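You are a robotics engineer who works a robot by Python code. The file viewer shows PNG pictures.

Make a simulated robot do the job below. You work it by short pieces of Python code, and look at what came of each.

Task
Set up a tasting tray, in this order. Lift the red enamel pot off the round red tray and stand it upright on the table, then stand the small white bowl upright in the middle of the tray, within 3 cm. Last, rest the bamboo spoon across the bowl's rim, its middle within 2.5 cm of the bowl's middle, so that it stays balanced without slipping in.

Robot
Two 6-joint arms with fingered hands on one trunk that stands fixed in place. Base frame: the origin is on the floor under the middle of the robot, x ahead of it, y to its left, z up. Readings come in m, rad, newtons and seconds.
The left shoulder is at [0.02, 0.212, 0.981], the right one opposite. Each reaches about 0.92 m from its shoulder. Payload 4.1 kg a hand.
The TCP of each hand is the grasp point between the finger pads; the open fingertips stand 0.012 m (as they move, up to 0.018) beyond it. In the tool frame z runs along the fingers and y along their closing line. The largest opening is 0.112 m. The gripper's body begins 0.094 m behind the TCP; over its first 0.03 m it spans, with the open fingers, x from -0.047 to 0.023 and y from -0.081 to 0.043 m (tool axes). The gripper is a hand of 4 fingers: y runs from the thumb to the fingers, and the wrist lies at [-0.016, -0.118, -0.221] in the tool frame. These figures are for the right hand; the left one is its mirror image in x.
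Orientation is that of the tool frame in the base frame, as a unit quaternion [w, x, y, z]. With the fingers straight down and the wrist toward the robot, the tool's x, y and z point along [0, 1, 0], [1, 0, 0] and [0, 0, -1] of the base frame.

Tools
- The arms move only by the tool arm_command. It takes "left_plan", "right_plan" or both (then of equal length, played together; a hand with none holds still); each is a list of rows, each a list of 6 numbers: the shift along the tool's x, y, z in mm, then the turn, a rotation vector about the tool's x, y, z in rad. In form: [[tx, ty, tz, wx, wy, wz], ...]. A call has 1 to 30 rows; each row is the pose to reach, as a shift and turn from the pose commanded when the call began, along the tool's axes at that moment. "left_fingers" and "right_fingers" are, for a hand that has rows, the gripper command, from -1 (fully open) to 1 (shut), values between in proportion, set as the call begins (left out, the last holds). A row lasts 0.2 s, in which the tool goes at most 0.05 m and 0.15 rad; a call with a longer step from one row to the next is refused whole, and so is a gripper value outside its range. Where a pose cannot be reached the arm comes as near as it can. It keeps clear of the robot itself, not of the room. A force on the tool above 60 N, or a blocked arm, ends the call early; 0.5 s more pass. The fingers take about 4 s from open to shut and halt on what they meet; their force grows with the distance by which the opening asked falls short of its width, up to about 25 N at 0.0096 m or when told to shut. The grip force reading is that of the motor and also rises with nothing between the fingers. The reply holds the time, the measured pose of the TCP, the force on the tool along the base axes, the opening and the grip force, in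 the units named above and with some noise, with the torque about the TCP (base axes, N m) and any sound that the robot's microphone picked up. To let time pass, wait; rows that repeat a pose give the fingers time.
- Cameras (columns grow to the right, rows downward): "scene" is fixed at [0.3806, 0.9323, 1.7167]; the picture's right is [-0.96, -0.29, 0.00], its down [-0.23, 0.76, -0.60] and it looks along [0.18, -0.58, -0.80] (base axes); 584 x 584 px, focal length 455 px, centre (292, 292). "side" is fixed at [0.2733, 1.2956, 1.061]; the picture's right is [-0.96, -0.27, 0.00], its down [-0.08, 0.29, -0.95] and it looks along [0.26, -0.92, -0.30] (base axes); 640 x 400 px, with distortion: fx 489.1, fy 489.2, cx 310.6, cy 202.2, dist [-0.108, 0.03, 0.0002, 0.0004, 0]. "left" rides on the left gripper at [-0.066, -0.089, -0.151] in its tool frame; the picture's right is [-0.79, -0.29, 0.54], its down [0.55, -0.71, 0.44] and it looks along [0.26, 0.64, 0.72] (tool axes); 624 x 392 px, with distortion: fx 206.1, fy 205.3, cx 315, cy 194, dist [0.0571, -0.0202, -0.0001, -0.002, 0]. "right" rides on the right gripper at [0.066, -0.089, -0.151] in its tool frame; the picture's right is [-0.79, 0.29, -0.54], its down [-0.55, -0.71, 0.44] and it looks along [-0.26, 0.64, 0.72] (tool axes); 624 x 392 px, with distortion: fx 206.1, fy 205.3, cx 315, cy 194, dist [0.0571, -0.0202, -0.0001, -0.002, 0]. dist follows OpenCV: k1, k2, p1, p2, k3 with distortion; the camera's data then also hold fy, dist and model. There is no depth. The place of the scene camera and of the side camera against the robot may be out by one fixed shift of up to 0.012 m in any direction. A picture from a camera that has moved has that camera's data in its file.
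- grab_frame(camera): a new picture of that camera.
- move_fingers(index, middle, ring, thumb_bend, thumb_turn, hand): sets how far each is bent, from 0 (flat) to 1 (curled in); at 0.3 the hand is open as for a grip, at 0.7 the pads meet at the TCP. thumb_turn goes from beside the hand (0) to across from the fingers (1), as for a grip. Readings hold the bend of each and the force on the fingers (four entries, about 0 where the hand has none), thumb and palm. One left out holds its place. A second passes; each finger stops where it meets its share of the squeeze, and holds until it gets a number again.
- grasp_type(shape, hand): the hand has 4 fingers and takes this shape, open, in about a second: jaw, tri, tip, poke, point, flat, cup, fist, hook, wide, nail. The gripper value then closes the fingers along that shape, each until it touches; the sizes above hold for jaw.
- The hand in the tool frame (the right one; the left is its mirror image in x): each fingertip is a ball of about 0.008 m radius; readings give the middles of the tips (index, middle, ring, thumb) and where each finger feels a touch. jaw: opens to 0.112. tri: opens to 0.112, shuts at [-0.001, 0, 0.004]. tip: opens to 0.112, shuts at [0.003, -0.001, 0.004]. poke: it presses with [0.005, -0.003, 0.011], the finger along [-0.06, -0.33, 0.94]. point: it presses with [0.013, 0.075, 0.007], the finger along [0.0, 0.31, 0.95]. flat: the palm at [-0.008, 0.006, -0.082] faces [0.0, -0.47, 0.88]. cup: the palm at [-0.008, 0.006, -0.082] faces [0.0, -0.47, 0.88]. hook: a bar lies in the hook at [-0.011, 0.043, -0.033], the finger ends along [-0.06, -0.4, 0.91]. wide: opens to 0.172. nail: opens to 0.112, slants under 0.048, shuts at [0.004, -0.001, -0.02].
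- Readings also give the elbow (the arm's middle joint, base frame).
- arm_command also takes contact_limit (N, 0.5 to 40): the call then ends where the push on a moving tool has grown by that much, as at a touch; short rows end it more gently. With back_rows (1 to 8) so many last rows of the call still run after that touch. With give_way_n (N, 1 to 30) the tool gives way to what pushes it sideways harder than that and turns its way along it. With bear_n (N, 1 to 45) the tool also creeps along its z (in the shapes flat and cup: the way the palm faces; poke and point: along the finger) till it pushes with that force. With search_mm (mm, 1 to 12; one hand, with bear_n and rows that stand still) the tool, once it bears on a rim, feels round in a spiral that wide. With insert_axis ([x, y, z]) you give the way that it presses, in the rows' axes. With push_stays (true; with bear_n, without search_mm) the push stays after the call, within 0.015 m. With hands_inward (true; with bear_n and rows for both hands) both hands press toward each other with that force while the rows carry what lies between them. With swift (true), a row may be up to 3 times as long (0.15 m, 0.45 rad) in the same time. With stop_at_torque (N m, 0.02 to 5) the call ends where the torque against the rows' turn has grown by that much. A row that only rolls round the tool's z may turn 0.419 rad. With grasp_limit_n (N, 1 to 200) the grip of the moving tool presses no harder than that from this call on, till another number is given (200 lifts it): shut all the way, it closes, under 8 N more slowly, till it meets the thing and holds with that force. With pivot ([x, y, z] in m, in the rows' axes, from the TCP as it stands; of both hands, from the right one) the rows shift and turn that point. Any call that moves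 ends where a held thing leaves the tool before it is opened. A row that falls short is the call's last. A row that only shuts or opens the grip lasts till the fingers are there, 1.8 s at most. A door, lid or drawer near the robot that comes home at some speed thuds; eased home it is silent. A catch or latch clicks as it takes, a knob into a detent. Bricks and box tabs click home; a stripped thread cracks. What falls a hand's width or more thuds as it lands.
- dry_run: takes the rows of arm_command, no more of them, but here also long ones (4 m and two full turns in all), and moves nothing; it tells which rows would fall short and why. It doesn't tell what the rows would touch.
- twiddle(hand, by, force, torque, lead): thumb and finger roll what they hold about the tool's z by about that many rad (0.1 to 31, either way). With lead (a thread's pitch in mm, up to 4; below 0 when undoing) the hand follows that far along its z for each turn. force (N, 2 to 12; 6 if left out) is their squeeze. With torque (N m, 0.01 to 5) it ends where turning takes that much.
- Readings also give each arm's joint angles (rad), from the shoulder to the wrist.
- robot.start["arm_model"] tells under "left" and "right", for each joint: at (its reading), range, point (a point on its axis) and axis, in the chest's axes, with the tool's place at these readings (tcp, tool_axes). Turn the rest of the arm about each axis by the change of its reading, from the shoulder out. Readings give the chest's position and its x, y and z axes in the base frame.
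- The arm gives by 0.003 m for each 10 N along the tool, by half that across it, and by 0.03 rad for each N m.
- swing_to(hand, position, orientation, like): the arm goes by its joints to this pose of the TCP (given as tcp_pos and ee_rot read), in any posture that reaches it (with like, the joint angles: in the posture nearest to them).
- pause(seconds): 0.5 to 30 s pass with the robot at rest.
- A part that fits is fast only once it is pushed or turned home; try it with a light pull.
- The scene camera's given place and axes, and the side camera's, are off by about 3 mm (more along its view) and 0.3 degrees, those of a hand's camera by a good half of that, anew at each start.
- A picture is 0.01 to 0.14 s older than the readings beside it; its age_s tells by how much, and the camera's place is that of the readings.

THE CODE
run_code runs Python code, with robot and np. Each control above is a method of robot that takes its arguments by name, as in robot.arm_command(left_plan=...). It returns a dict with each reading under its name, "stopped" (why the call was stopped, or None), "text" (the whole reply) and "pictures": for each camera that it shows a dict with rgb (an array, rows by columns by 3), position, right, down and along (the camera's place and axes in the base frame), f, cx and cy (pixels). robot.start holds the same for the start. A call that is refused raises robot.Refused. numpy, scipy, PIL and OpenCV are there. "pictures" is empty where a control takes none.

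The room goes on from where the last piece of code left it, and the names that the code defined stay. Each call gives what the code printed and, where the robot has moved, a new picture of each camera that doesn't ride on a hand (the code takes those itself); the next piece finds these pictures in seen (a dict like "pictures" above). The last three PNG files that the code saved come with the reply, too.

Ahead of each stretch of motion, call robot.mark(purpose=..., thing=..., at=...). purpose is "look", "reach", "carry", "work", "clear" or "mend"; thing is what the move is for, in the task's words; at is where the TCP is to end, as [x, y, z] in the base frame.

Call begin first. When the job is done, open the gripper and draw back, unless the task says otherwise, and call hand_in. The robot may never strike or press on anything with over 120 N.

Request:
begin()

```text
The code runs in /workdir/runs/start0.
clock: 0.0
left_tcp_pos: [0.2313, 0.484, 0.8611]
left_ee_rot: [0.0, 0.407, 0.913, 0.0]
left_contact_force: [0.2, -0.6, -0.2]
left_moment: [0.0, -0.04, 0.01]
left_grip_width: 0.1115
left_finger_force: 0.1
left_shape: jaw
left_bend: [0.3, 0.3, 0.3, 0.3, 0.97]
left_finger forces: [0.1, 0.0, 0.1, 0.1, 0.1, 0.0]
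left_fingertips: [[-0.0117, 0.0623, 0.0035], [0.0114, 0.0638, 0.0045], [0.0346, 0.0634, -0.0009], [-0.0008, -0.0634, 0.0026]]
left_joint angles: [0.764, -0.096, 0.0, 2.447, 0.97, -0.195, -1.164]
left_elbow: [0.0224, 0.3405, 1.3332]
right_tcp_pos: [0.3989, -0.5648, 1.009]
right_ee_rot: [0.0, 0.707, 0.708, 0.0]
right_contact_force: [-0.2, 0.6, 0.1]
right_moment: [0.0, 0.01, 0.02]
right_grip_width: 0.1115
right_finger_force: 0.0
right_shape: jaw
right_bend: [0.3, 0.3, 0.3, 0.3, 0.97]
right_finger forces: [0.0, 0.0, 0.0, 0.1, 0.1, 0.1]
right_fingertips: [[0.0117, 0.0624, 0.0037], [-0.0109, 0.0637, 0.0045], [-0.034, 0.0644, 0.0003], [0.0, -0.0635, 0.0024]]
right_joint angles: [0.618, 0.122, 0.0, 1.548, 0.183, 0.764, -0.824]
right_elbow: [0.0861, -0.3818, 1.3039]
chest position: [0.0003, 0.0009, 0.9814]
chest axes: [[1.0, 0.0, 0.0], [0.0, 1.0, 0.0], [0.0, 0.0, 1.0]]
at 0 s; pictures: scene, side
```

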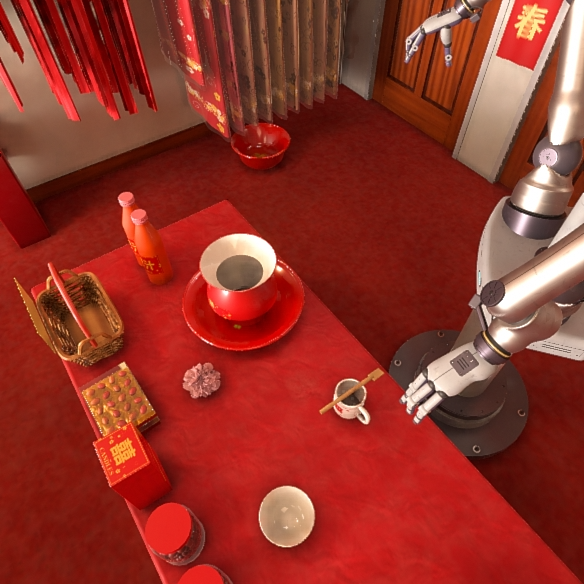

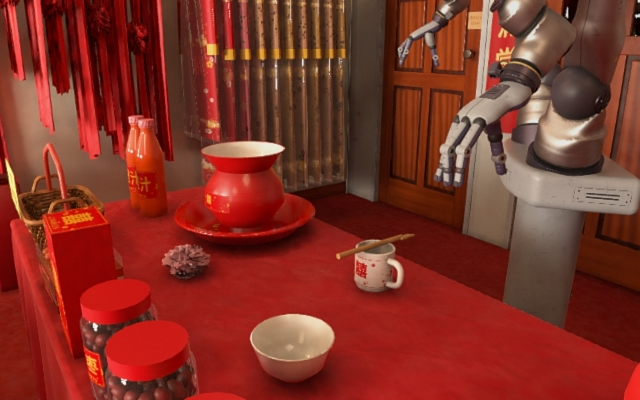

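```python
import cv2, json
from PIL import Image
S=robot.start
print(S.keys())
for k,v in S['pictures'].items():
    print(k,{a:(b if a!='rgb' else b.shape) for a,b in v.items()})
print(json.dumps(S['arm_model'],default=lambda o:np.array(o).tolist()))
P={}
for c in ['scene','side','left','right']:
    r=robot.grab_frame(camera=c)
    P[c]=r['pictures'][c]
    print(c,{a:(b if a!='rgb' else b.shape) for a,b in P[c].items()})
def save(img,name,s=2,box=None):
    if box is not None:
        x0,y0,x1,y1=box; img=img[y0:y1,x0:x1]
    im=cv2.resize(np.ascontiguousarray(img),None,fx=s,fy=s,interpolation=cv2.INTER_CUBIC)
    Image.fromarray(im).save(name)
save(P['scene']['rgb'],'scene.png',2)
save(P['side']['rgb'],'side.png',2)
save(P['left']['rgb'],'left.png',2)
```

```text
dict_keys(['stopped', 'text', 'clock', 'left_tcp_pos', 'left_ee_rot', 'left_contact_force', 'left_moment', 'left_grip_width', 'left_finger_force', 'left_shape', 'left_bend', 'left_finger forces', 'left_fingertips', 'left_joint angles', 'left_elbow', 'right_tcp_pos', 'right_ee_rot', 'right_contact_force', 'right_moment', 'right_grip_width', 'right_finger_force', 'right_shape', 'right_bend', 'right_finger forces', 'right_fingertips', 'right_joint angles', 'right_elbow', 'chest position', 'chest axes', 'pictures', 'arm_model'])
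scene {'position': array([0.3806, 0.9323, 1.7167]), 'right': array([-0.9568, -0.2908,  0.    ]), 'down': array([-0.2316,  0.7621, -0.6046]), 'along': array([ 0.1758, -0.5784, -0.7966]), 'f': 455.0, 'cx': 292.0, 'cy': 292.0, 'age_s': 0.108, 'rgb': (584, 584, 3)}
right {'position': array([ 0.3102, -0.4982,  1.1602]), 'right': array([ 0.2872, -0.7924,  0.5382]), 'down': array([-0.7106, -0.553 , -0.4351]), 'along': array([ 0.6425, -0.2574, -0.7218]), 'f': 206.1, 'cx': 315.0, 'cy': 194.0, 'fy': 205.3, 'dist': array([ 0.0571, -0.0202, -0.0001, -0.002 ,  0.    ]), 'model': 'radial', 'age_s': 0.019, 'rgb': (392, 624, 3)}
left {'position': array([0.2105, 0.3749, 1.0117]), 'right': array([ 0.3178, -0.7799, -0.5392]), 'down': array([-0.8977, -0.0645, -0.4357]), 'along': array([ 0.305 ,  0.6226, -0.7206]), 'f': 206.1, 'cx': 315.0, 'cy': 194.0, 'fy': 205.3, 'dist': array([ 0.0571, -0.0202, -0.0001, -0.002 ,  0.    ]), 'model': 'radial', 'age_s': 0.038, 'rgb': (392, 624, 3)}
side {'position': array([0.2733, 1.2956, 1.061 ]), 'right': array([-0.9624, -0.2716,  0.    ]), 'down': array([-0.082 ,  0.2906, -0.9533]), 'along': array([ 0.2589, -0.9175, -0.3019]), 'f': 489.1, 'cx': 310.6, 'cy': 202.2, 'fy': 489.2, 'dist': array([-0.108 ,  0.03  ,  0.0002,  0.0004,  0.    ]), 'model': 'radial', 'age_s': 0.094, 'rgb': (400, 640, 3)}
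{"left": {"at": [0.76515, -0.09529, 0.0, 2.4466, 0.97128, -0.19583, -1.16396], "range": [[-2.25147, 2.25147], [-1.46608, 2.05949], [0.0, 0.0], [0.03491, 2.56563], [-2.86234, 2.86234], [-2.00713, 2.00713], [-3.00197, 3.00197]], "point": [[0.02, 0.1566, -0.1514], [0.02, 0.2119, 0.0], [0.0123, 0.2431, 0.1069], [0.0206, 0.3407, 0.3511], [0.085, 0.386, 0.2948], [0.1322, 0.4159, 0.1017], [0.1635, 0.4441, 0.0458]], "axis": [[0.0, 0.3429, 0.9394], [-0.6926, 0.6776, -0.2473], [0.0, 0.0, 0.0], [-0.6926, 0.6776, -0.2473], [-0.5125, -0.221, 0.8298], [-0.8099, -0.1968, -0.5527], [-0.4472, -0.4027, 0.7987]], "slides": [false, false, false, false, false, false, false], "tcp": [0.2311, 0.4827, -0.1196], "tool_axes": [[-0.6692, 0.7431, 0.0], [0.7431, 0.6692, 0.0], [-0.0001, 0.0, -1.0]]}, "right": {"at": [0.61854, 0.12217, 0.0, 1.54881, 0.18326, 0.76533, -0.8231], "range": [[-2.25147, 2.25147], [-1.46608, 2.05949], [0.0, 0.0], [0.03491, 2.56563], [-2.86234, 2.86234], [-2.00713, 2.00713], [-3.00197, 3.00197]], "point": [[0.02, -0.1566, -0.1514], [0.02, -0.2119, 0.0], [0.0311, -0.2573, 0.1014], [0.0863, -0.3814, 0.3267], [0.1621, -0.4414, 0.3337], [0.2803, -0.5809, 0.2504], [0.3225, -0.5809, 0.1946]], "axis": [[0.0, 0.3429, -0.9394], [0.5798, 0.7654, 0.2794], [0.0, 0.0, 0.0], [0.5798, 0.7654, 0.2794], [0.8107, -0.5077, -0.2917], [0.5849, 0.6805, 0.4414], [0.6024, -0.0001, -0.7982]], "slides": [false, false, false, false, false, false, false], "tcp": [0.3986, -0.5645, 0.0291], "tool_axes": [[-0.0006, 1.0, -0.0005], [1.0, 0.0006, 0.0007], [0.0007, -0.0005, -1.0]]}}
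scene {'position': array([0.3806, 0.9323, 1.7167]), 'right': array([-0.9568, -0.2908,  0.    ]), 'down': array([-0.2316,  0.7621, -0.6046]), 'along': array([ 0.1758, -0.5784, -0.7966]), 'f': 455.0, 'cx': 292.0, 'cy': 292.0, 'age_s': 0.108, 'rgb': (584, 584, 3)}
side {'position': array([0.2733, 1.2956, 1.061 ]), 'right': array([-0.9624, -0.2716,  0.    ]), 'down': array([-0.082 ,  0.2906, -0.9533]), 'along': array([ 0.2589, -0.9175, -0.3019]), 'f': 489.1, 'cx': 310.6, 'cy': 202.2, 'fy': 489.2, 'dist': array([-0.108 ,  0.03  ,  0.0002,  0.0004,  0.    ]), 'model': 'radial', 'age_s': 0.094, 'rgb': (400, 640, 3)}
left {'position': array([0.2105, 0.3749, 1.0117]), 'right': array([ 0.3178, -0.7799, -0.5392]), 'down': array([-0.8977, -0.0645, -0.4357]), 'along': array([ 0.305 ,  0.6226, -0.7206]), 'f': 206.1, 'cx': 315.0, 'cy': 194.0, 'fy': 205.3, 'dist': array([ 0.0571, -0.0202, -0.0001, -0.002 ,  0.    ]), 'model': 'radial', 'age_s': 0.038, 'rgb': (392, 624, 3)}
right {'position': array([ 0.3102, -0.4982,  1.1602]), 'right': array([ 0.2872, -0.7924,  0.5382]), 'down': array([-0.7106, -0.553 , -0.4351]), 'along': array([ 0.6425, -0.2574, -0.7218]), 'f': 206.1, 'cx': 315.0, 'cy': 194.0, 'fy': 205.3, 'dist': array([ 0.0571, -0.0202, -0.0001, -0.002 ,  0.    ]), 'model': 'radial', 'age_s': 0.019, 'rgb': (392, 624, 3)}
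at 0 s; pictures: scene.png, side.png, left.png
```

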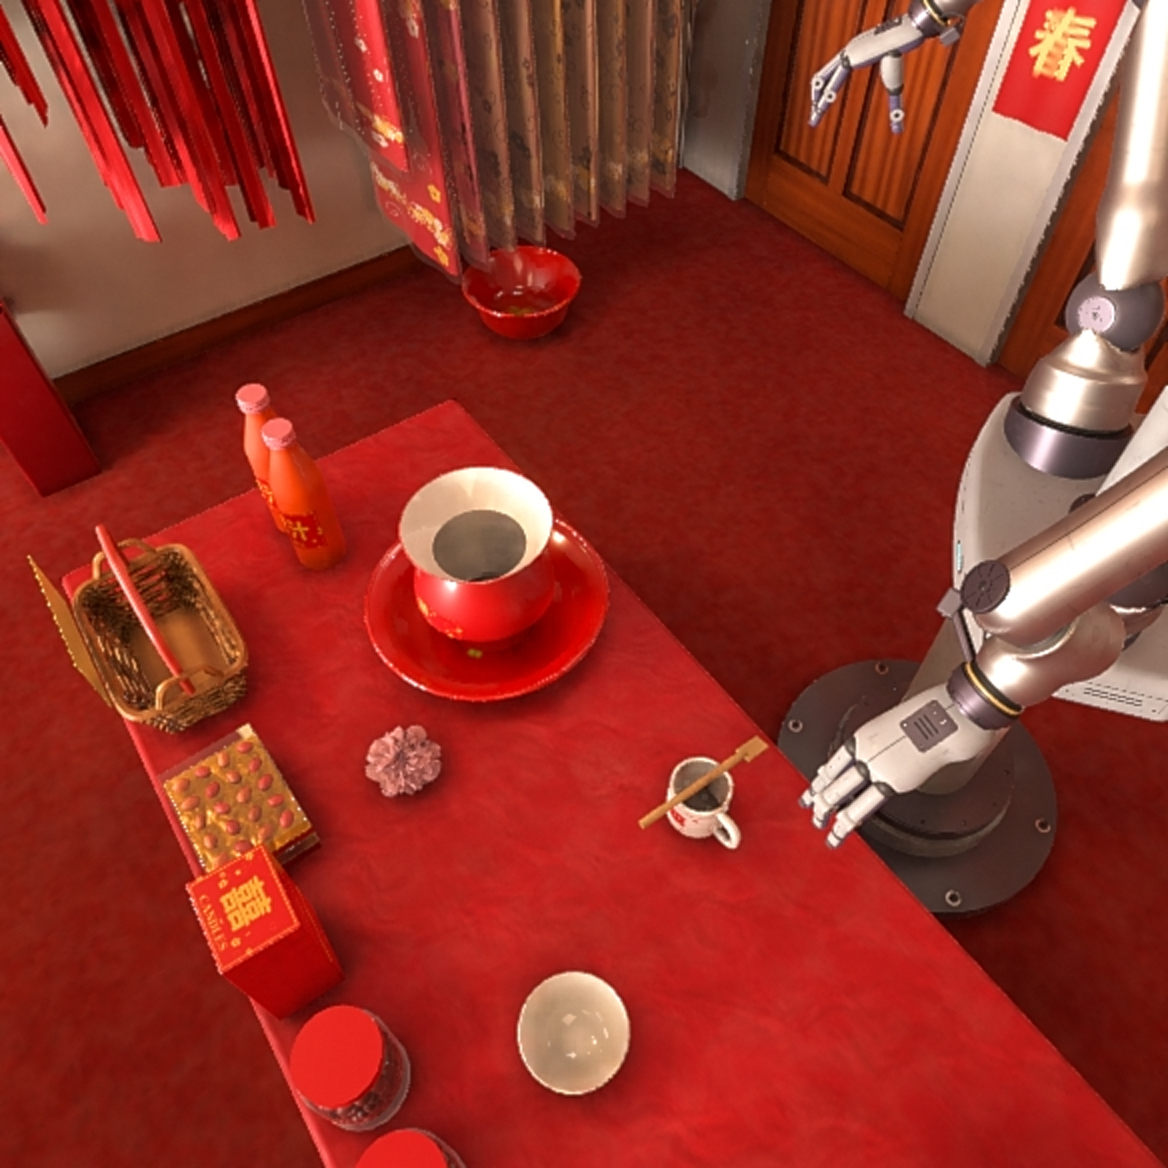

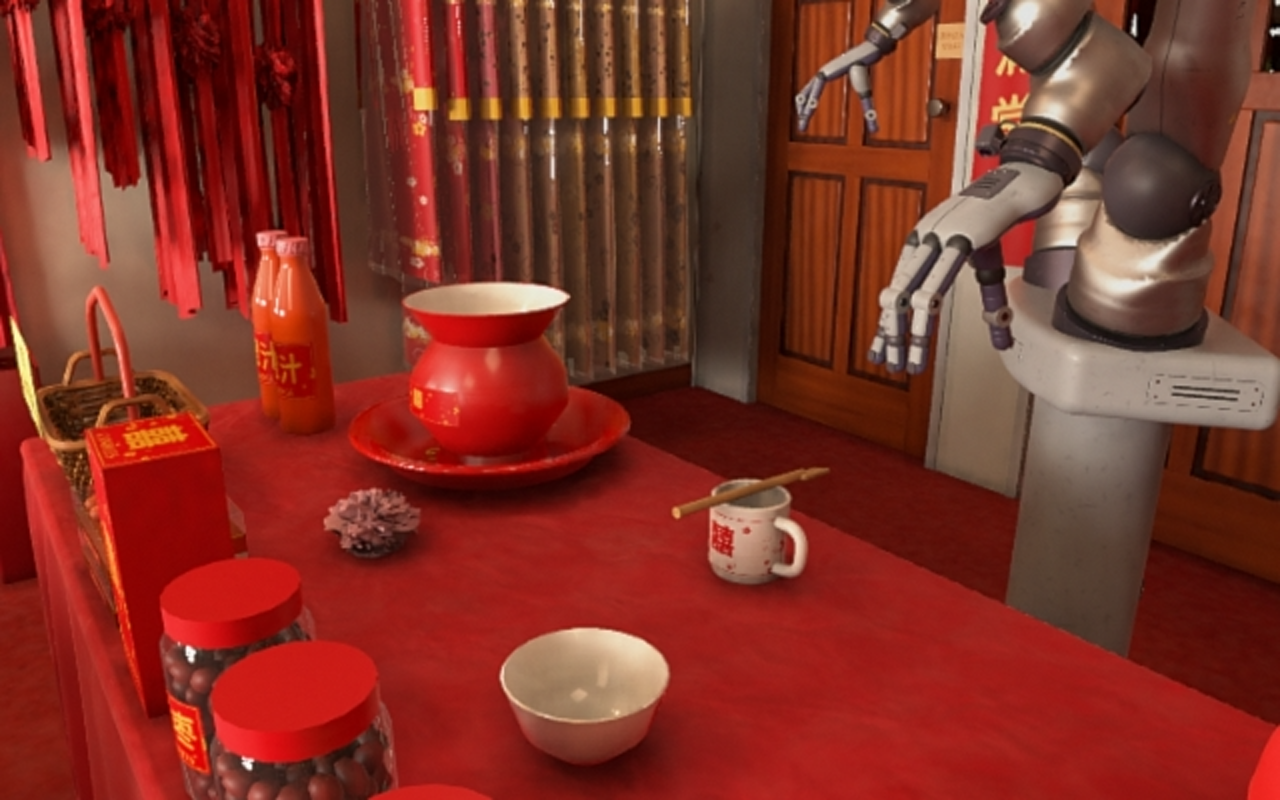

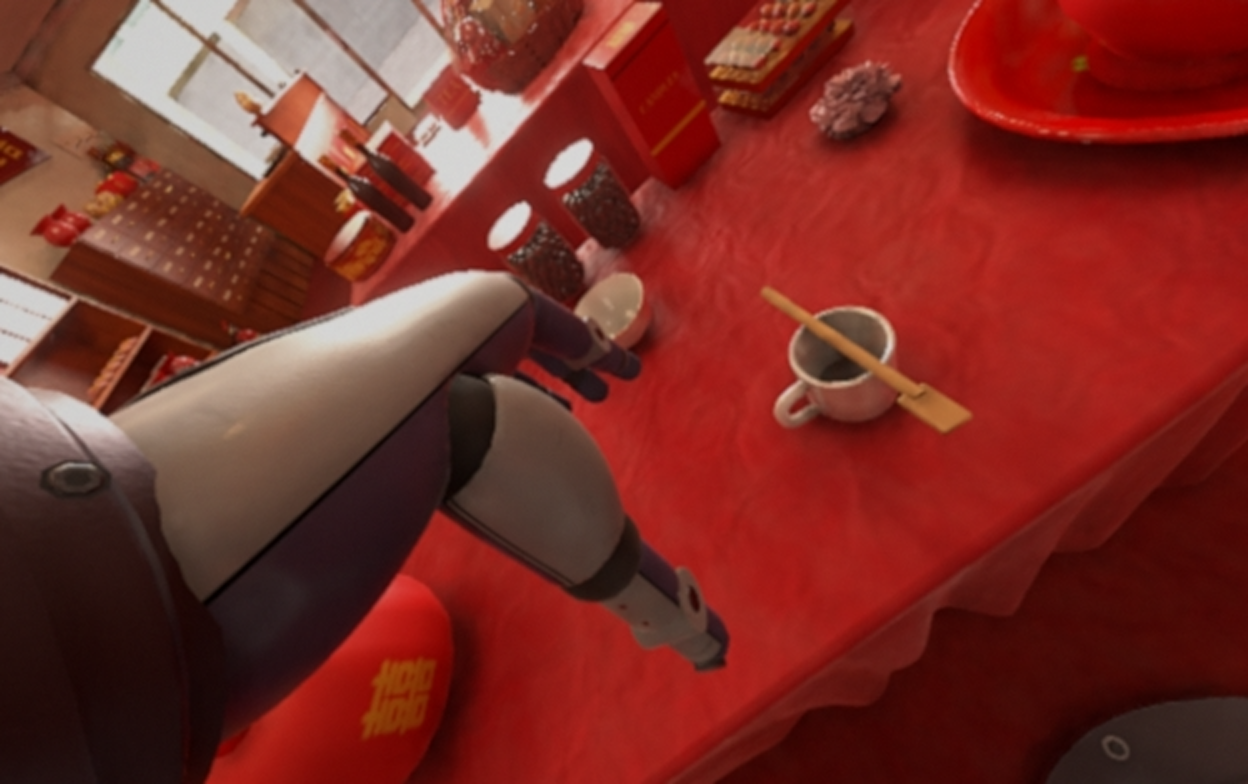

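```python
def crop(img,box,s,step=10):
    x0,y0,x1,y1=box
    im=cv2.resize(np.ascontiguousarray(img[y0:y1,x0:x1]),None,fx=s,fy=s,interpolation=cv2.INTER_CUBIC)
    im=im.copy()
    for x in range((x0//step+1)*step,x1,step):
        X=int((x-x0+0.5)*s); cv2.line(im,(X,0),(X,8),(255,255,0),1); cv2.putText(im,str(x),(X-12,20),0,0.35,(255,255,0),1)
    for y in range((y0//step+1)*step,y1,step):
        Y=int((y-y0+0.5)*s); cv2.line(im,(0,Y),(8,Y),(255,255,0),1); cv2.putText(im,str(y),(10,Y+4),0,0.35,(255,255,0),1)
    return im
Image.fromarray(crop(P['scene']['rgb'],(170,215,320,365),7)).save('a.png')
Image.fromarray(crop(P['side']['rgb'],(165,125,325,255),7)).save('b.png')
save(P['right']['rgb'],'right.png',2)
```

```text
at 0 s; pictures: a.png, b.png, right.png
```

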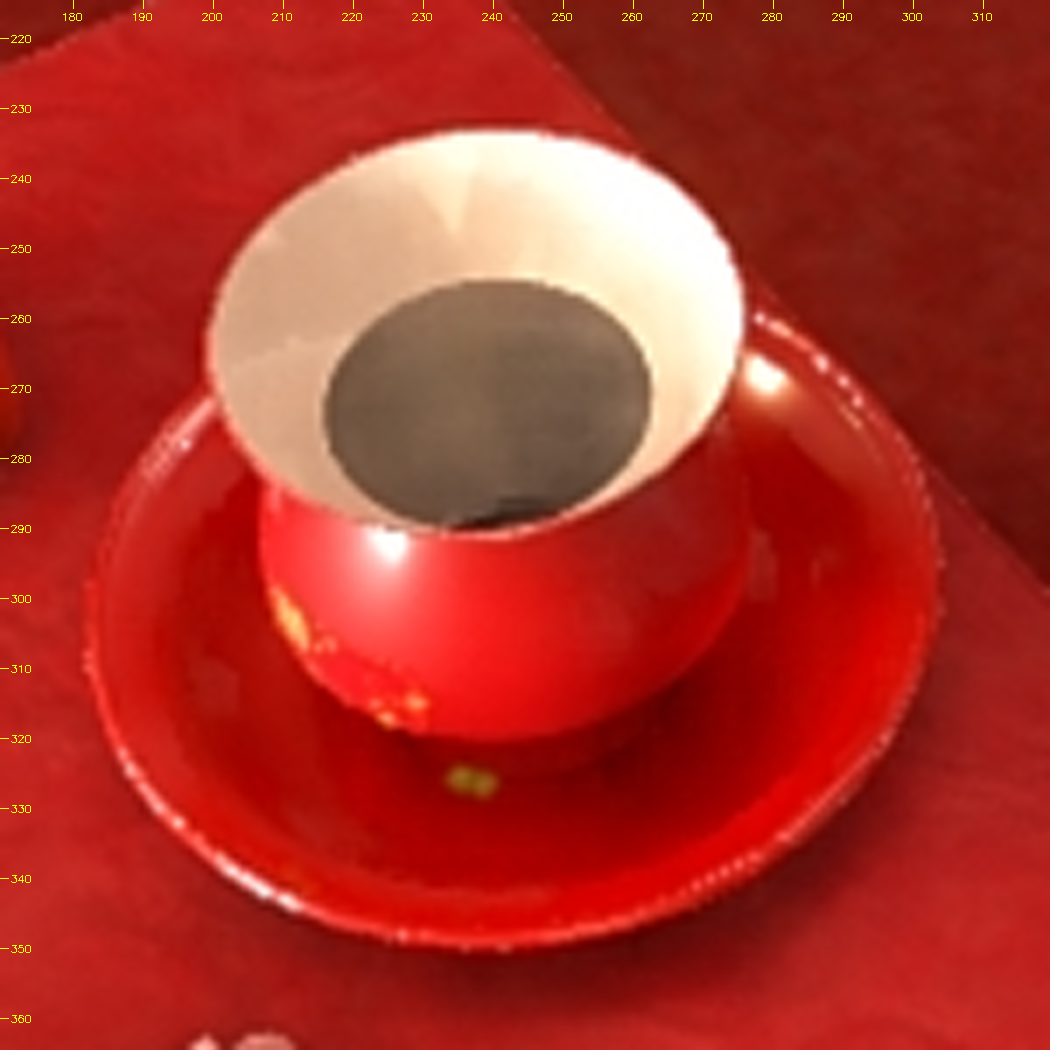

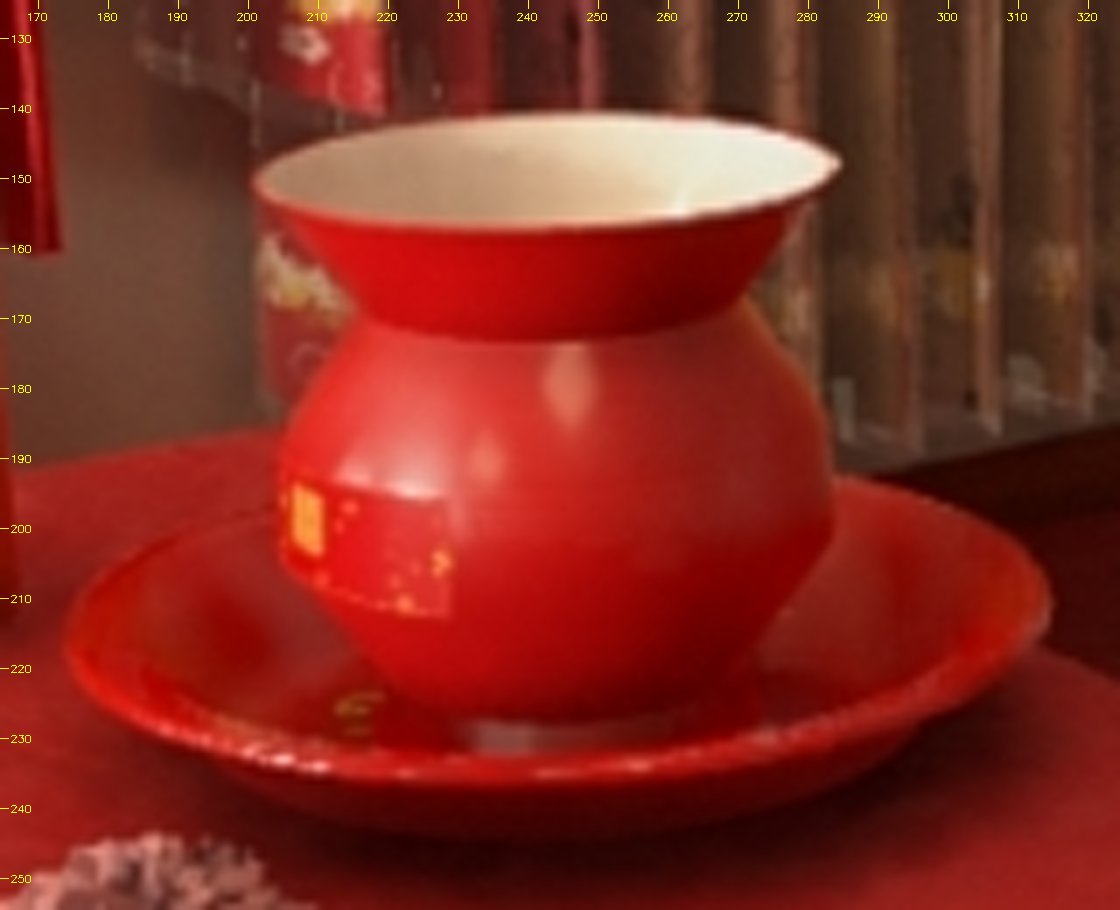

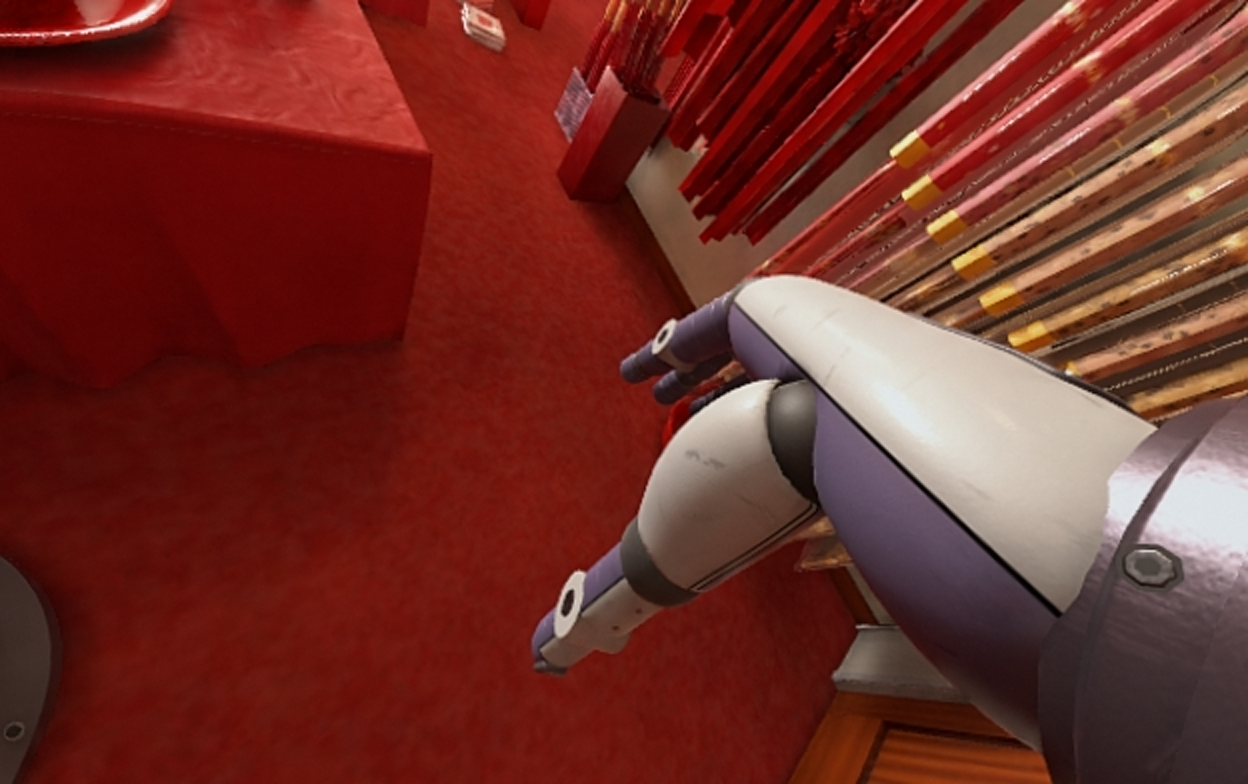

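```python
from scipy.optimize import least_squares
from scipy.spatial.transform import Rotation as Rot
def Kd(c):
    K=np.array([[c['f'],0,c['cx']],[0,c.get('fy',c['f']),c['cy']],[0,0,1.]]); d=np.array(c.get('dist',np.zeros(5)),float); return K,d
def Rc(c): return np.array([c['right'],c['down'],c['along']])
def proj(c,X):
    X=np.atleast_2d(np.array(X,float)); K,d=Kd(c); Y=(X-c['position'])@Rc(c).T
    p,_=cv2.projectPoints(Y.reshape(-1,1,3),np.zeros(3),np.zeros(3),K,d); return p.reshape(-1,2)
def ray(c,uv):
    uv=np.atleast_2d(np.array(uv,float)); K,d=Kd(c)
    n=cv2.undistortPointsIter(uv.reshape(-1,1,2),K,d,None,None,(cv2.TERM_CRITERIA_COUNT|cv2.TERM_CRITERIA_EPS,100,1e-10)).reshape(-1,2)
    D=np.c_[n,np.ones(len(n))]@Rc(c); return D/np.linalg.norm(D,axis=1,keepdims=True)
def onz(c,uv,z):
    D=ray(c,uv); t=(z-c['position'][2])/D[:,2]; return c['position']+D*t[:,None]
def tri(obs):
    A=np.zeros((3,3));b=np.zeros(3)
    for c,uv in obs:
        d=ray(c,uv)[0]; M=np.eye(3)-np.outer(d,d); A+=M; b+=M@c['position']
    X=np.linalg.solve(A,b); return X,[np.round(proj(c,X)[0]-uv,1) for c,uv in obs]
np.set_printoptions(precision=4,suppress=True)
def cat(ims):
    h=max(i.shape[0] for i in ims); return np.hstack([np.pad(i,((0,h-i.shape[0]),(0,4),(0,0))) for i in ims])
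Image.fromarray(cat([crop(P['scene']['rgb'],(310,360,395,435),9),crop(P['side']['rgb'],(328,222,423,300),9)])).save('a.png')
Image.fromarray(cat([crop(P['scene']['rgb'],(250,478,325,555),9),crop(P['side']['rgb'],(243,305,343,390),8)])).save('b.png')
Image.fromarray(crop(P['left']['rgb'],(370,130,500,230),9)).save('c.png')
```

```text
at 0 s; pictures: a.png, b.png, c.png
```

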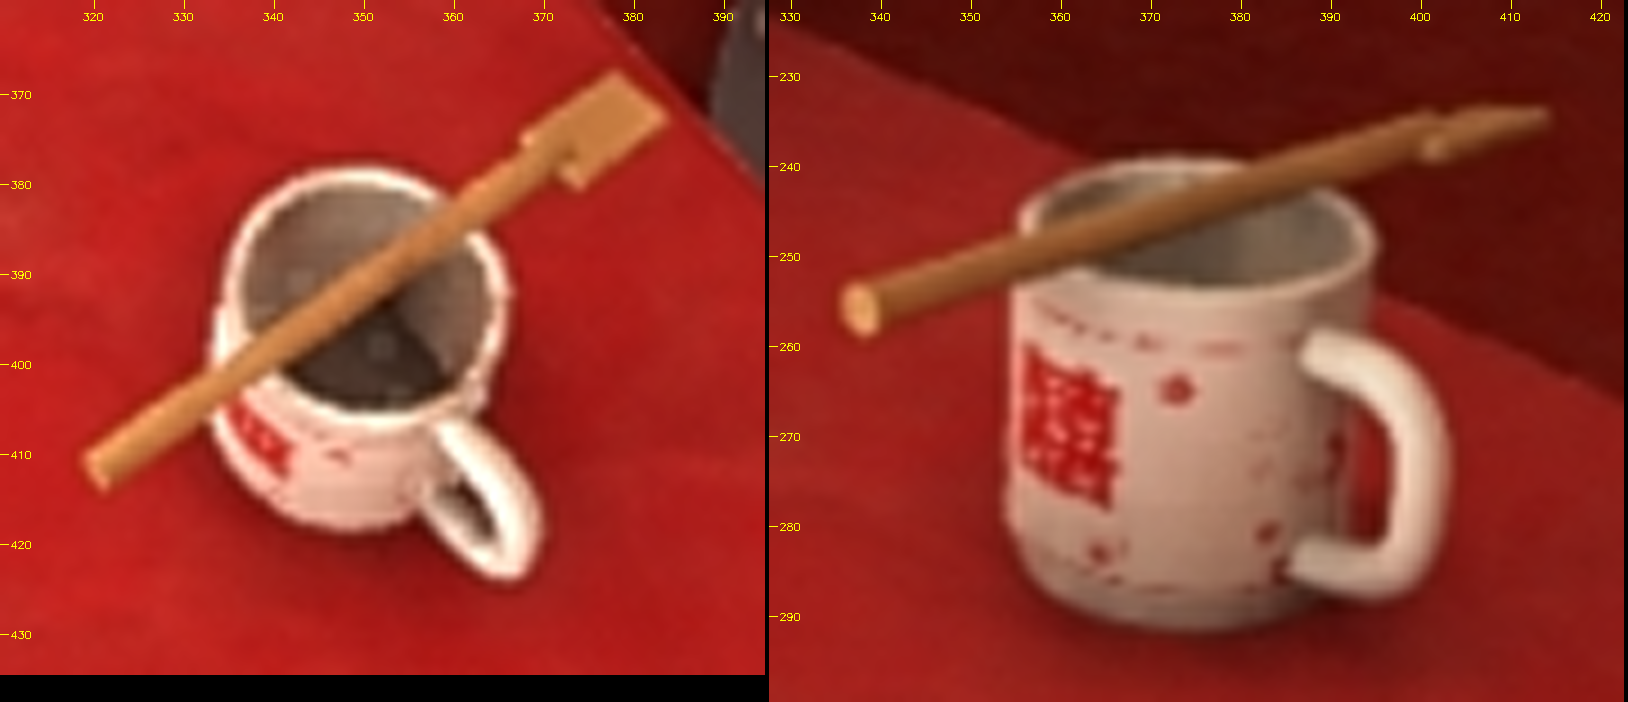

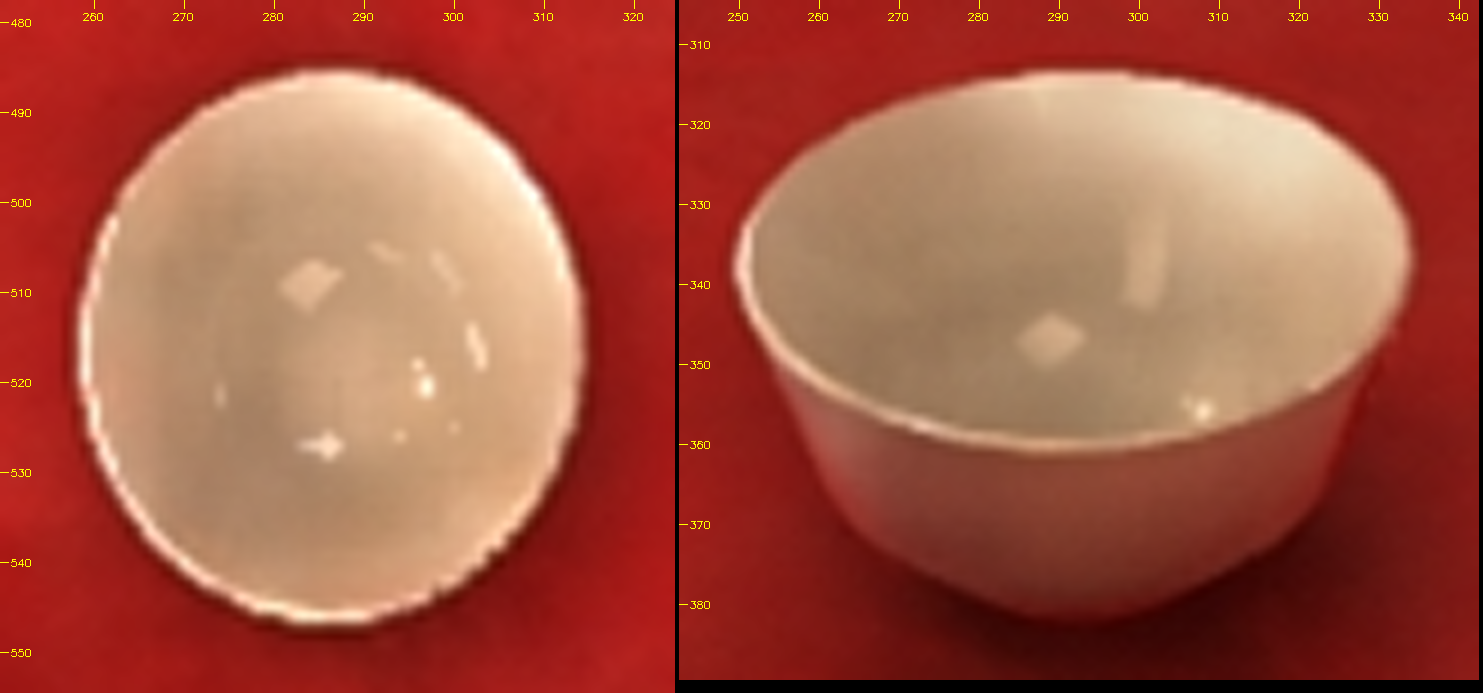

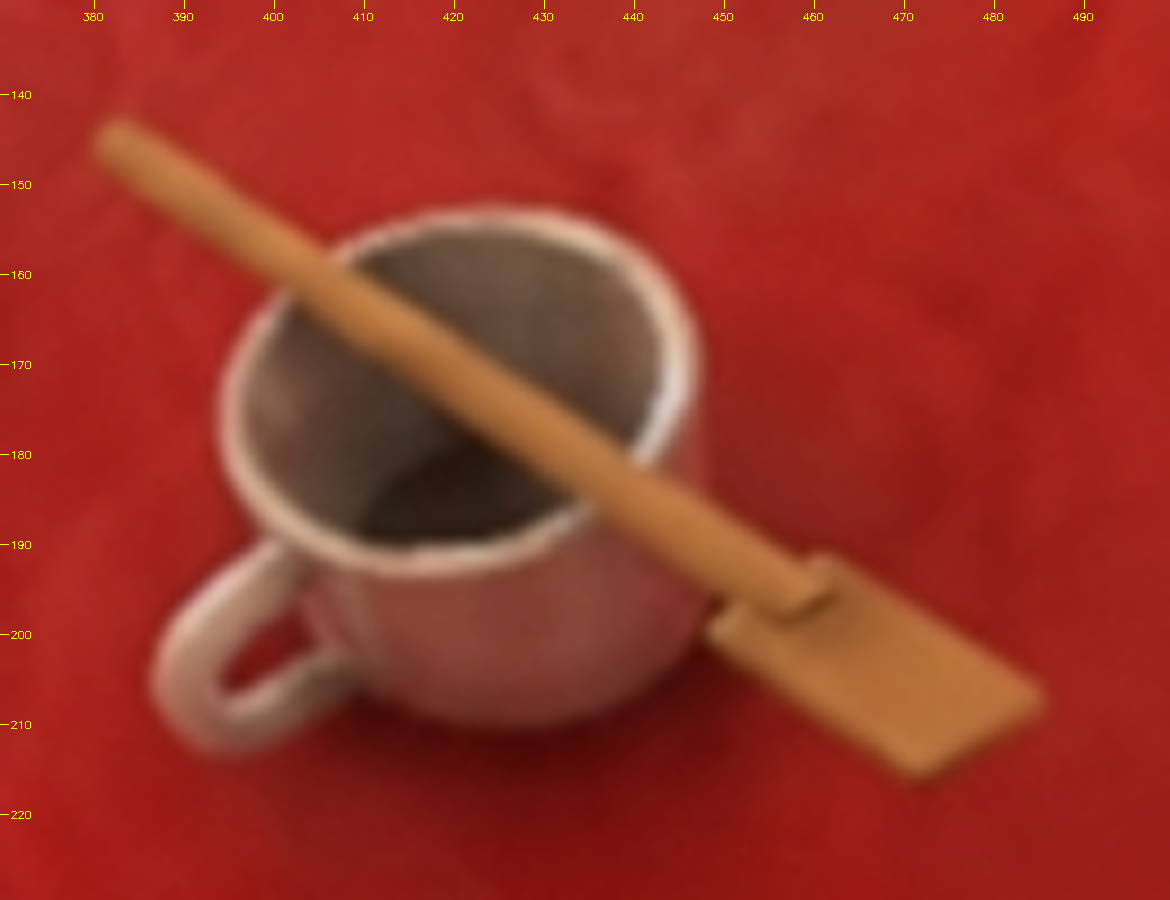

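```python
def cv(pts,box,s,xo=0): return np.array([[box[0]+(x-xo)/s-0.5,box[1]+y/s-0.5] for x,y in pts])
th=np.linspace(0,2*np.pi,720)
def circ(p): return np.c_[p[0]+p[3]*np.cos(th),p[1]+p[3]*np.sin(th),np.full(len(th),p[2])]
def cres(p,obs):
    r=[]
    for c,uv in obs:
        q=proj(c,circ(p)); cen=q.mean(0)
        for u in uv:
            d=np.linalg.norm(q-u,axis=1); i=d.argmin(); t=q[(i+1)%719]-q[i-1 if i>0 else -2]; t/=np.linalg.norm(t)
            n=np.array([-t[1],t[0]]); n*=np.sign(n@(q[i]-cen)); r.append(n@(u-q[i]))
    return np.array(r)
def fitc(obs,p0):
    s=least_squares(lambda p:cres(p,obs),p0,x_scale=0.01,diff_step=1e-5); return s.x,np.sqrt(np.mean(s.fun**2))
sc,sd,lf,rt=P['scene'],P['side'],P['left'],P['right']
O={}
O['potrim']=[(sc,cv([(500,129),(400,141),(300,191),(225,279),(207,360),(230,435),(300,500),(400,533),(480,540),(560,526),(660,478),(725,400),(745,315),(725,238),(660,172),(580,138)],(170,215),7)),
 (sd,cv([(250,182),(300,148),(400,124),(500,113),(600,111),(700,117),(800,139),(842,163),(800,196),(700,217),(600,228),(500,231),(400,226),(300,208)],(165,125),7))]
O['tray']=[(sc,cv([(87,630),(100,530),(150,450),(200,402),(770,312),(850,378),(915,460),(942,560),(920,680),(860,778),(760,865),(640,925),(500,950),(380,938),(270,902),(170,828),(110,735)],(170,215),7)),
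 (sd,cv([(63,640),(100,585),(180,532),(260,503),(850,476),(950,505),(1020,548),(1052,600),(1020,655),(920,712),(780,752),(640,777),(480,786),(320,775),(180,738),(100,695)],(165,125),7))]
O['neck']=[(sc,cv([(324,410),(350,345),(420,293),(500,279),(580,297),(635,345),(652,400),(635,460),(345,475)],(170,215),7))]
O['bowl']=[(sc,cv([(335,68),(230,94),(140,175),(90,275),(79,360),(100,470),(170,570),(250,614),(330,627),(430,603),(520,527),(572,430),(585,340),(560,220),(500,135),(420,83)],(250,478),9)),
 (sd,cv([(734,265),(760,195),(850,122),(960,83),(1080,70),(1200,81),(1310,118),(1390,185),(1413,255),(1385,335),(1300,398),(1190,438),(1060,453),(930,436),(820,392),(755,328)],(243,305),8,679))]
O['mug']=[(sc,cv([(360,166),(290,184),(240,232),(222,290),(380,430),(450,412),(495,360),(511,290),(490,232),(430,184),(300,410)],(310,360),9)),
 (sd,cv([(1016,218),(1060,178),(1130,158),(1190,156),(1330,188),(1379,240),(1340,282),(1240,303),(1150,298)],(328,222),9,769))]
Olf=(lf,cv([(218,410),(245,330),(380,225),(480,204),(580,216),(660,270),(698,360),(680,435),(560,540),(430,578),(320,555),(245,490)],(370,130),9))
F={}
for k,p0 in [('potrim',[.5,0,.85,.1]),('tray',[.5,0,.7,.17]),('bowl',[.5,.6,.75,.06]),('mug',[.35,.4,.75,.04])]:
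    F[k],e=fitc(O[k],p0); print(k,F[k],e)
print('mug w/ left',fitc(O['mug']+[Olf],F['mug']))
print('mug resid left',cres(F['mug'],[Olf]))
hs=cv([(95,472)],(310,360),9)[0]; hd=cv([(861,308)],(328,222),9,769)[0]; hl=cv([(108,138)],(370,130),9)[0]
print('handle end',tri([(sc,hs),(sd,hd)]),tri([(sc,hs),(sd,hd),(lf,hl)]))
c1s=cv([(668,119)],(310,360),9)[0]; c1d=cv([(1551,114)],(328,222),9,769)[0]; c1l=cv([(918,781)],(370,130),9)[0]
print('corner near',tri([(sc,c1s),(sd,c1d)]),tri([(sc,c1s),(sd,c1d),(lf,c1l)]))
c2s=cv([(616,70)],(310,360),9)[0]; c2l=cv([(1050,699)],(370,130),9)[0]
print('corner far',tri([(sc,c2s),(lf,c2l)]))
# table corner near robot right
print('table corner',tri([(sc,np.array([226.5,199.5])),(rt,np.array([215.5,76.5]))]))
```

```text
potrim [0.7393 0.2343 0.8323 0.0996] 0.36359996512905
tray [0.7393 0.2347 0.6767 0.1728] 0.7089345555538974
bowl [0.4536 0.7432 0.6853 0.0586] 1.0344394497183997
mug [0.3848 0.4455 0.7048 0.0381] 0.6719837219434023
mug w/ left (array([0.387 , 0.4517, 0.7095, 0.0369]), np.float64(1.405955913047799))
mug resid left [ 3.9426  4.8966  4.538   3.5478  1.9201 -1.4327 -6.1315 -8.4066 -7.6366
 -4.6964 -2.2881  0.8679]
handle end (array([0.4413, 0.5162, 0.7097]), [array([-0.9,  0. ]), array([ 1.1, -0. ])]) (array([0.4415, 0.5197, 0.7138]), [array([-1.3,  0.6]), array([ 0.6, -1.4]), array([0.5, 1.3])])
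corner near (array([0.3178, 0.3737, 0.7099]), [array([-0.8, -0.1]), array([ 1. , -0.1])]) (array([0.3195, 0.3817, 0.7166]), [array([-1.7,  1.4]), array([ 0.1, -1.9]), array([2.1, 3.2])])
corner far (array([0.3328, 0.3715, 0.7255]), [array([-0.,  0.]), array([-0.,  0.])])
table corner (array([ 0.9669, -0.1897,  0.6257]), [array([-0.4, -0.5]), array([-0.5,  0.4])])
at 0 s; pictures: none, as the robot has not moved
```

```python
def Rq(q): return Rot.from_quat([q[1],q[2],q[3],q[0]]).as_matrix()
def qR(R):
    q=Rot.from_matrix(R).as_quat(); return [q[3],q[0],q[1],q[2]]
def tips(r,h): return np.array(r[h+'_tcp_pos'])+np.array(r[h+'_fingertips'])@Rq(r[h+'_ee_rot']).T
def over(c,box,s,pts,col=(0,255,0),rad=None):
    im=crop(c['rgb'],box,s)
    for X in pts:
        u=proj(c,X)[0]; p=(int((u[0]-box[0]+.5)*s),int((u[1]-box[1]+.5)*s))
        cv2.circle(im,p,1,col,-1)
        if rad: cv2.circle(im,p,int(rad*c['f']/((X-c['position'])@c['along'])*s),col,1)
    return im
TL=tips(S,'left');TR=tips(S,'right')
print(TL,TR)
Image.fromarray(cat([over(sc,(390,370,455,435),11,TL,rad=.008),over(sd,(425,135,515,200),11,TL,rad=.008)])).save('a.png')
Image.fromarray(cat([over(sc,(395,25,465,75),12,TR,rad=.008),over(sd,(390,25,450,75),12,TR,rad=.008)])).save('b.png')
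Image.fromarray(cat([over(lf,(260,150,390,350),5,TL,rad=.008),over(rt,(250,150,380,350),5,TR,rad=.008)])).save('c.png')
```

```text
[[0.2855 0.5169 0.8576]
 [0.2711 0.5351 0.8566]
 [0.2553 0.5521 0.862 ]
 [0.1847 0.441  0.8585]] [[ 0.4613 -0.553   1.0053]
 [ 0.4626 -0.5756  1.0045]
 [ 0.4633 -0.5987  1.0087]
 [ 0.3354 -0.5649  1.0066]]
at 0 s; pictures: a.png, b.png, c.png
```

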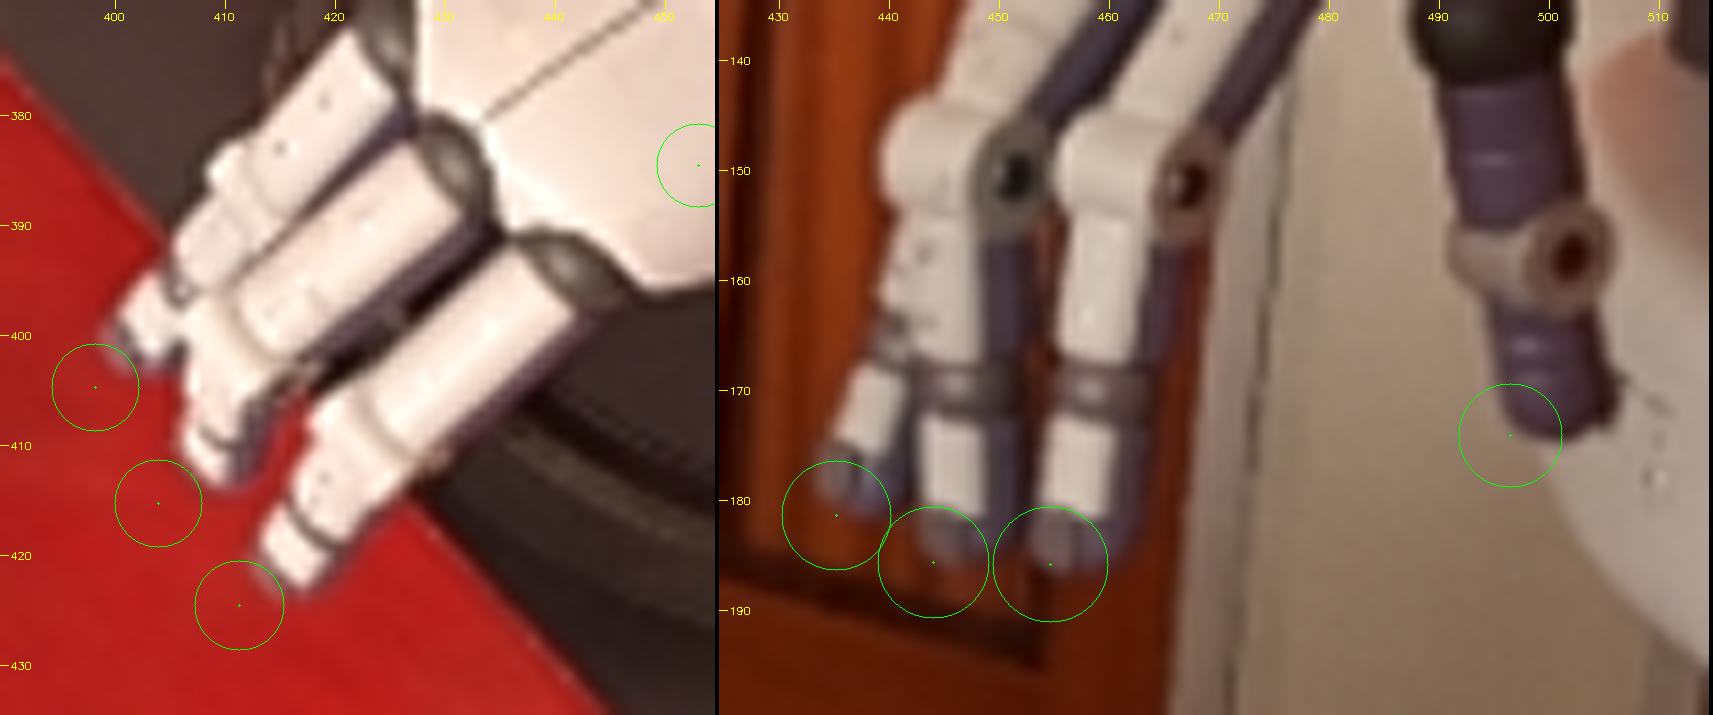

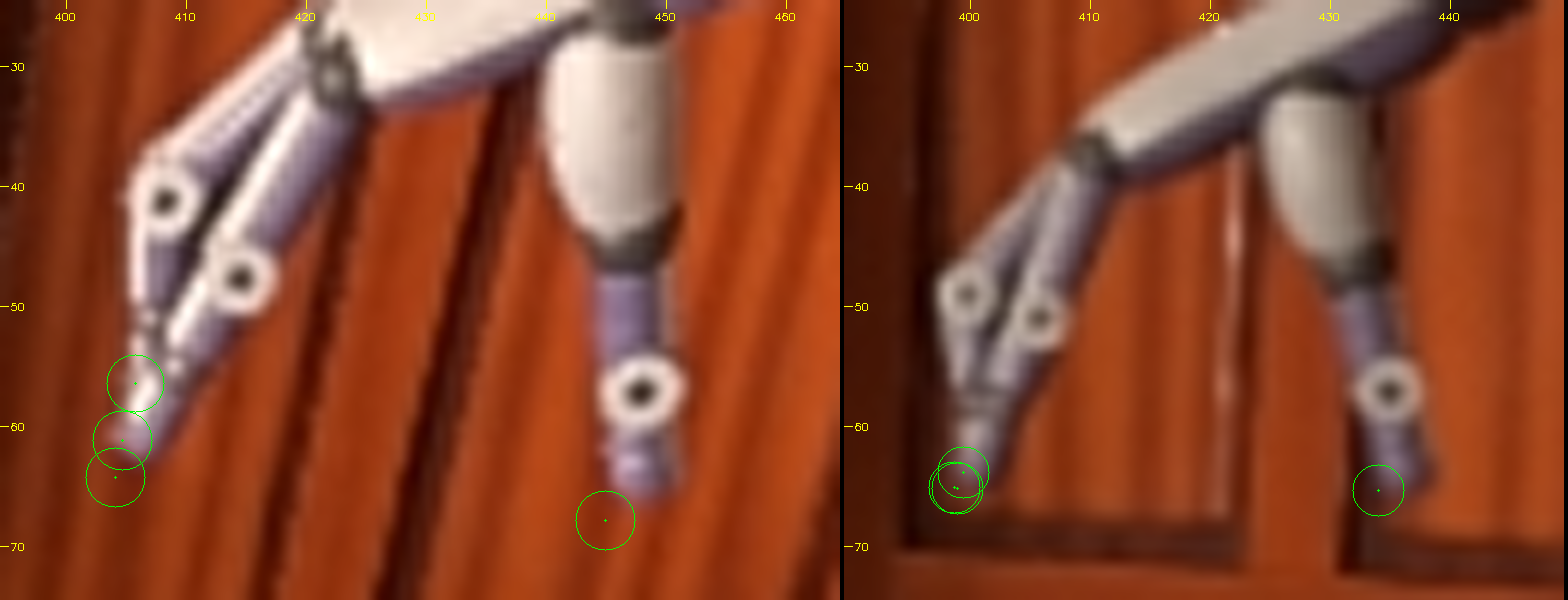

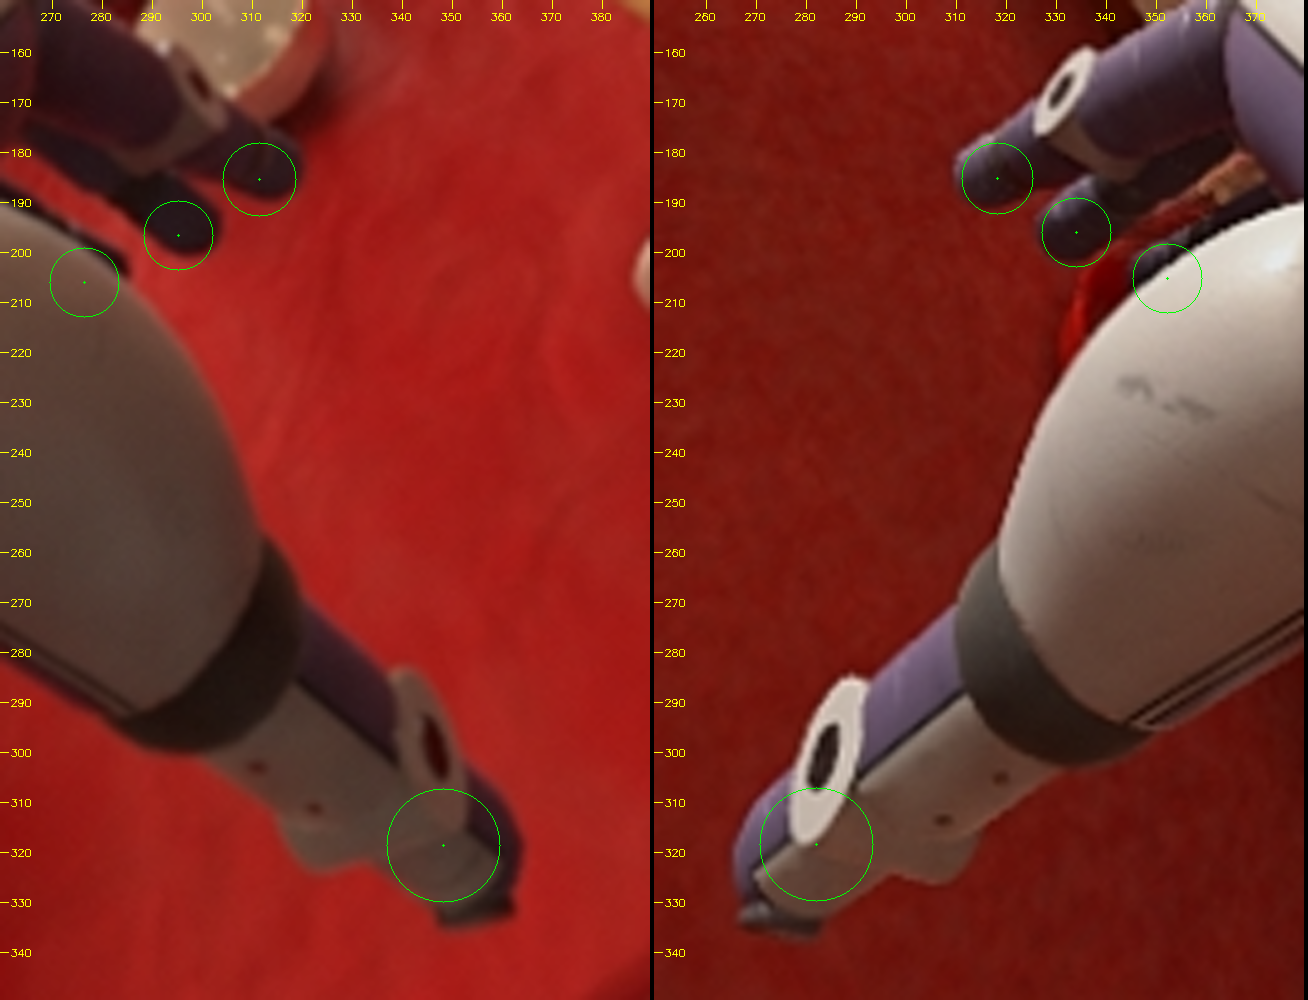

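```python
Image.fromarray(crop(lf['rgb'],(464,0,624,90),8)).save('a.png')
Image.fromarray(crop(rt['rgb'],(0,0,230,100),6)).save('b.png')
Image.fromarray(cat([crop(lf['rgb'],(235,0,375,190),5),crop(sc['rgb'],(85,415,215,584),5)])).save('c.png')
```

```text
at 0 s; pictures: a.png, b.png, c.png
```

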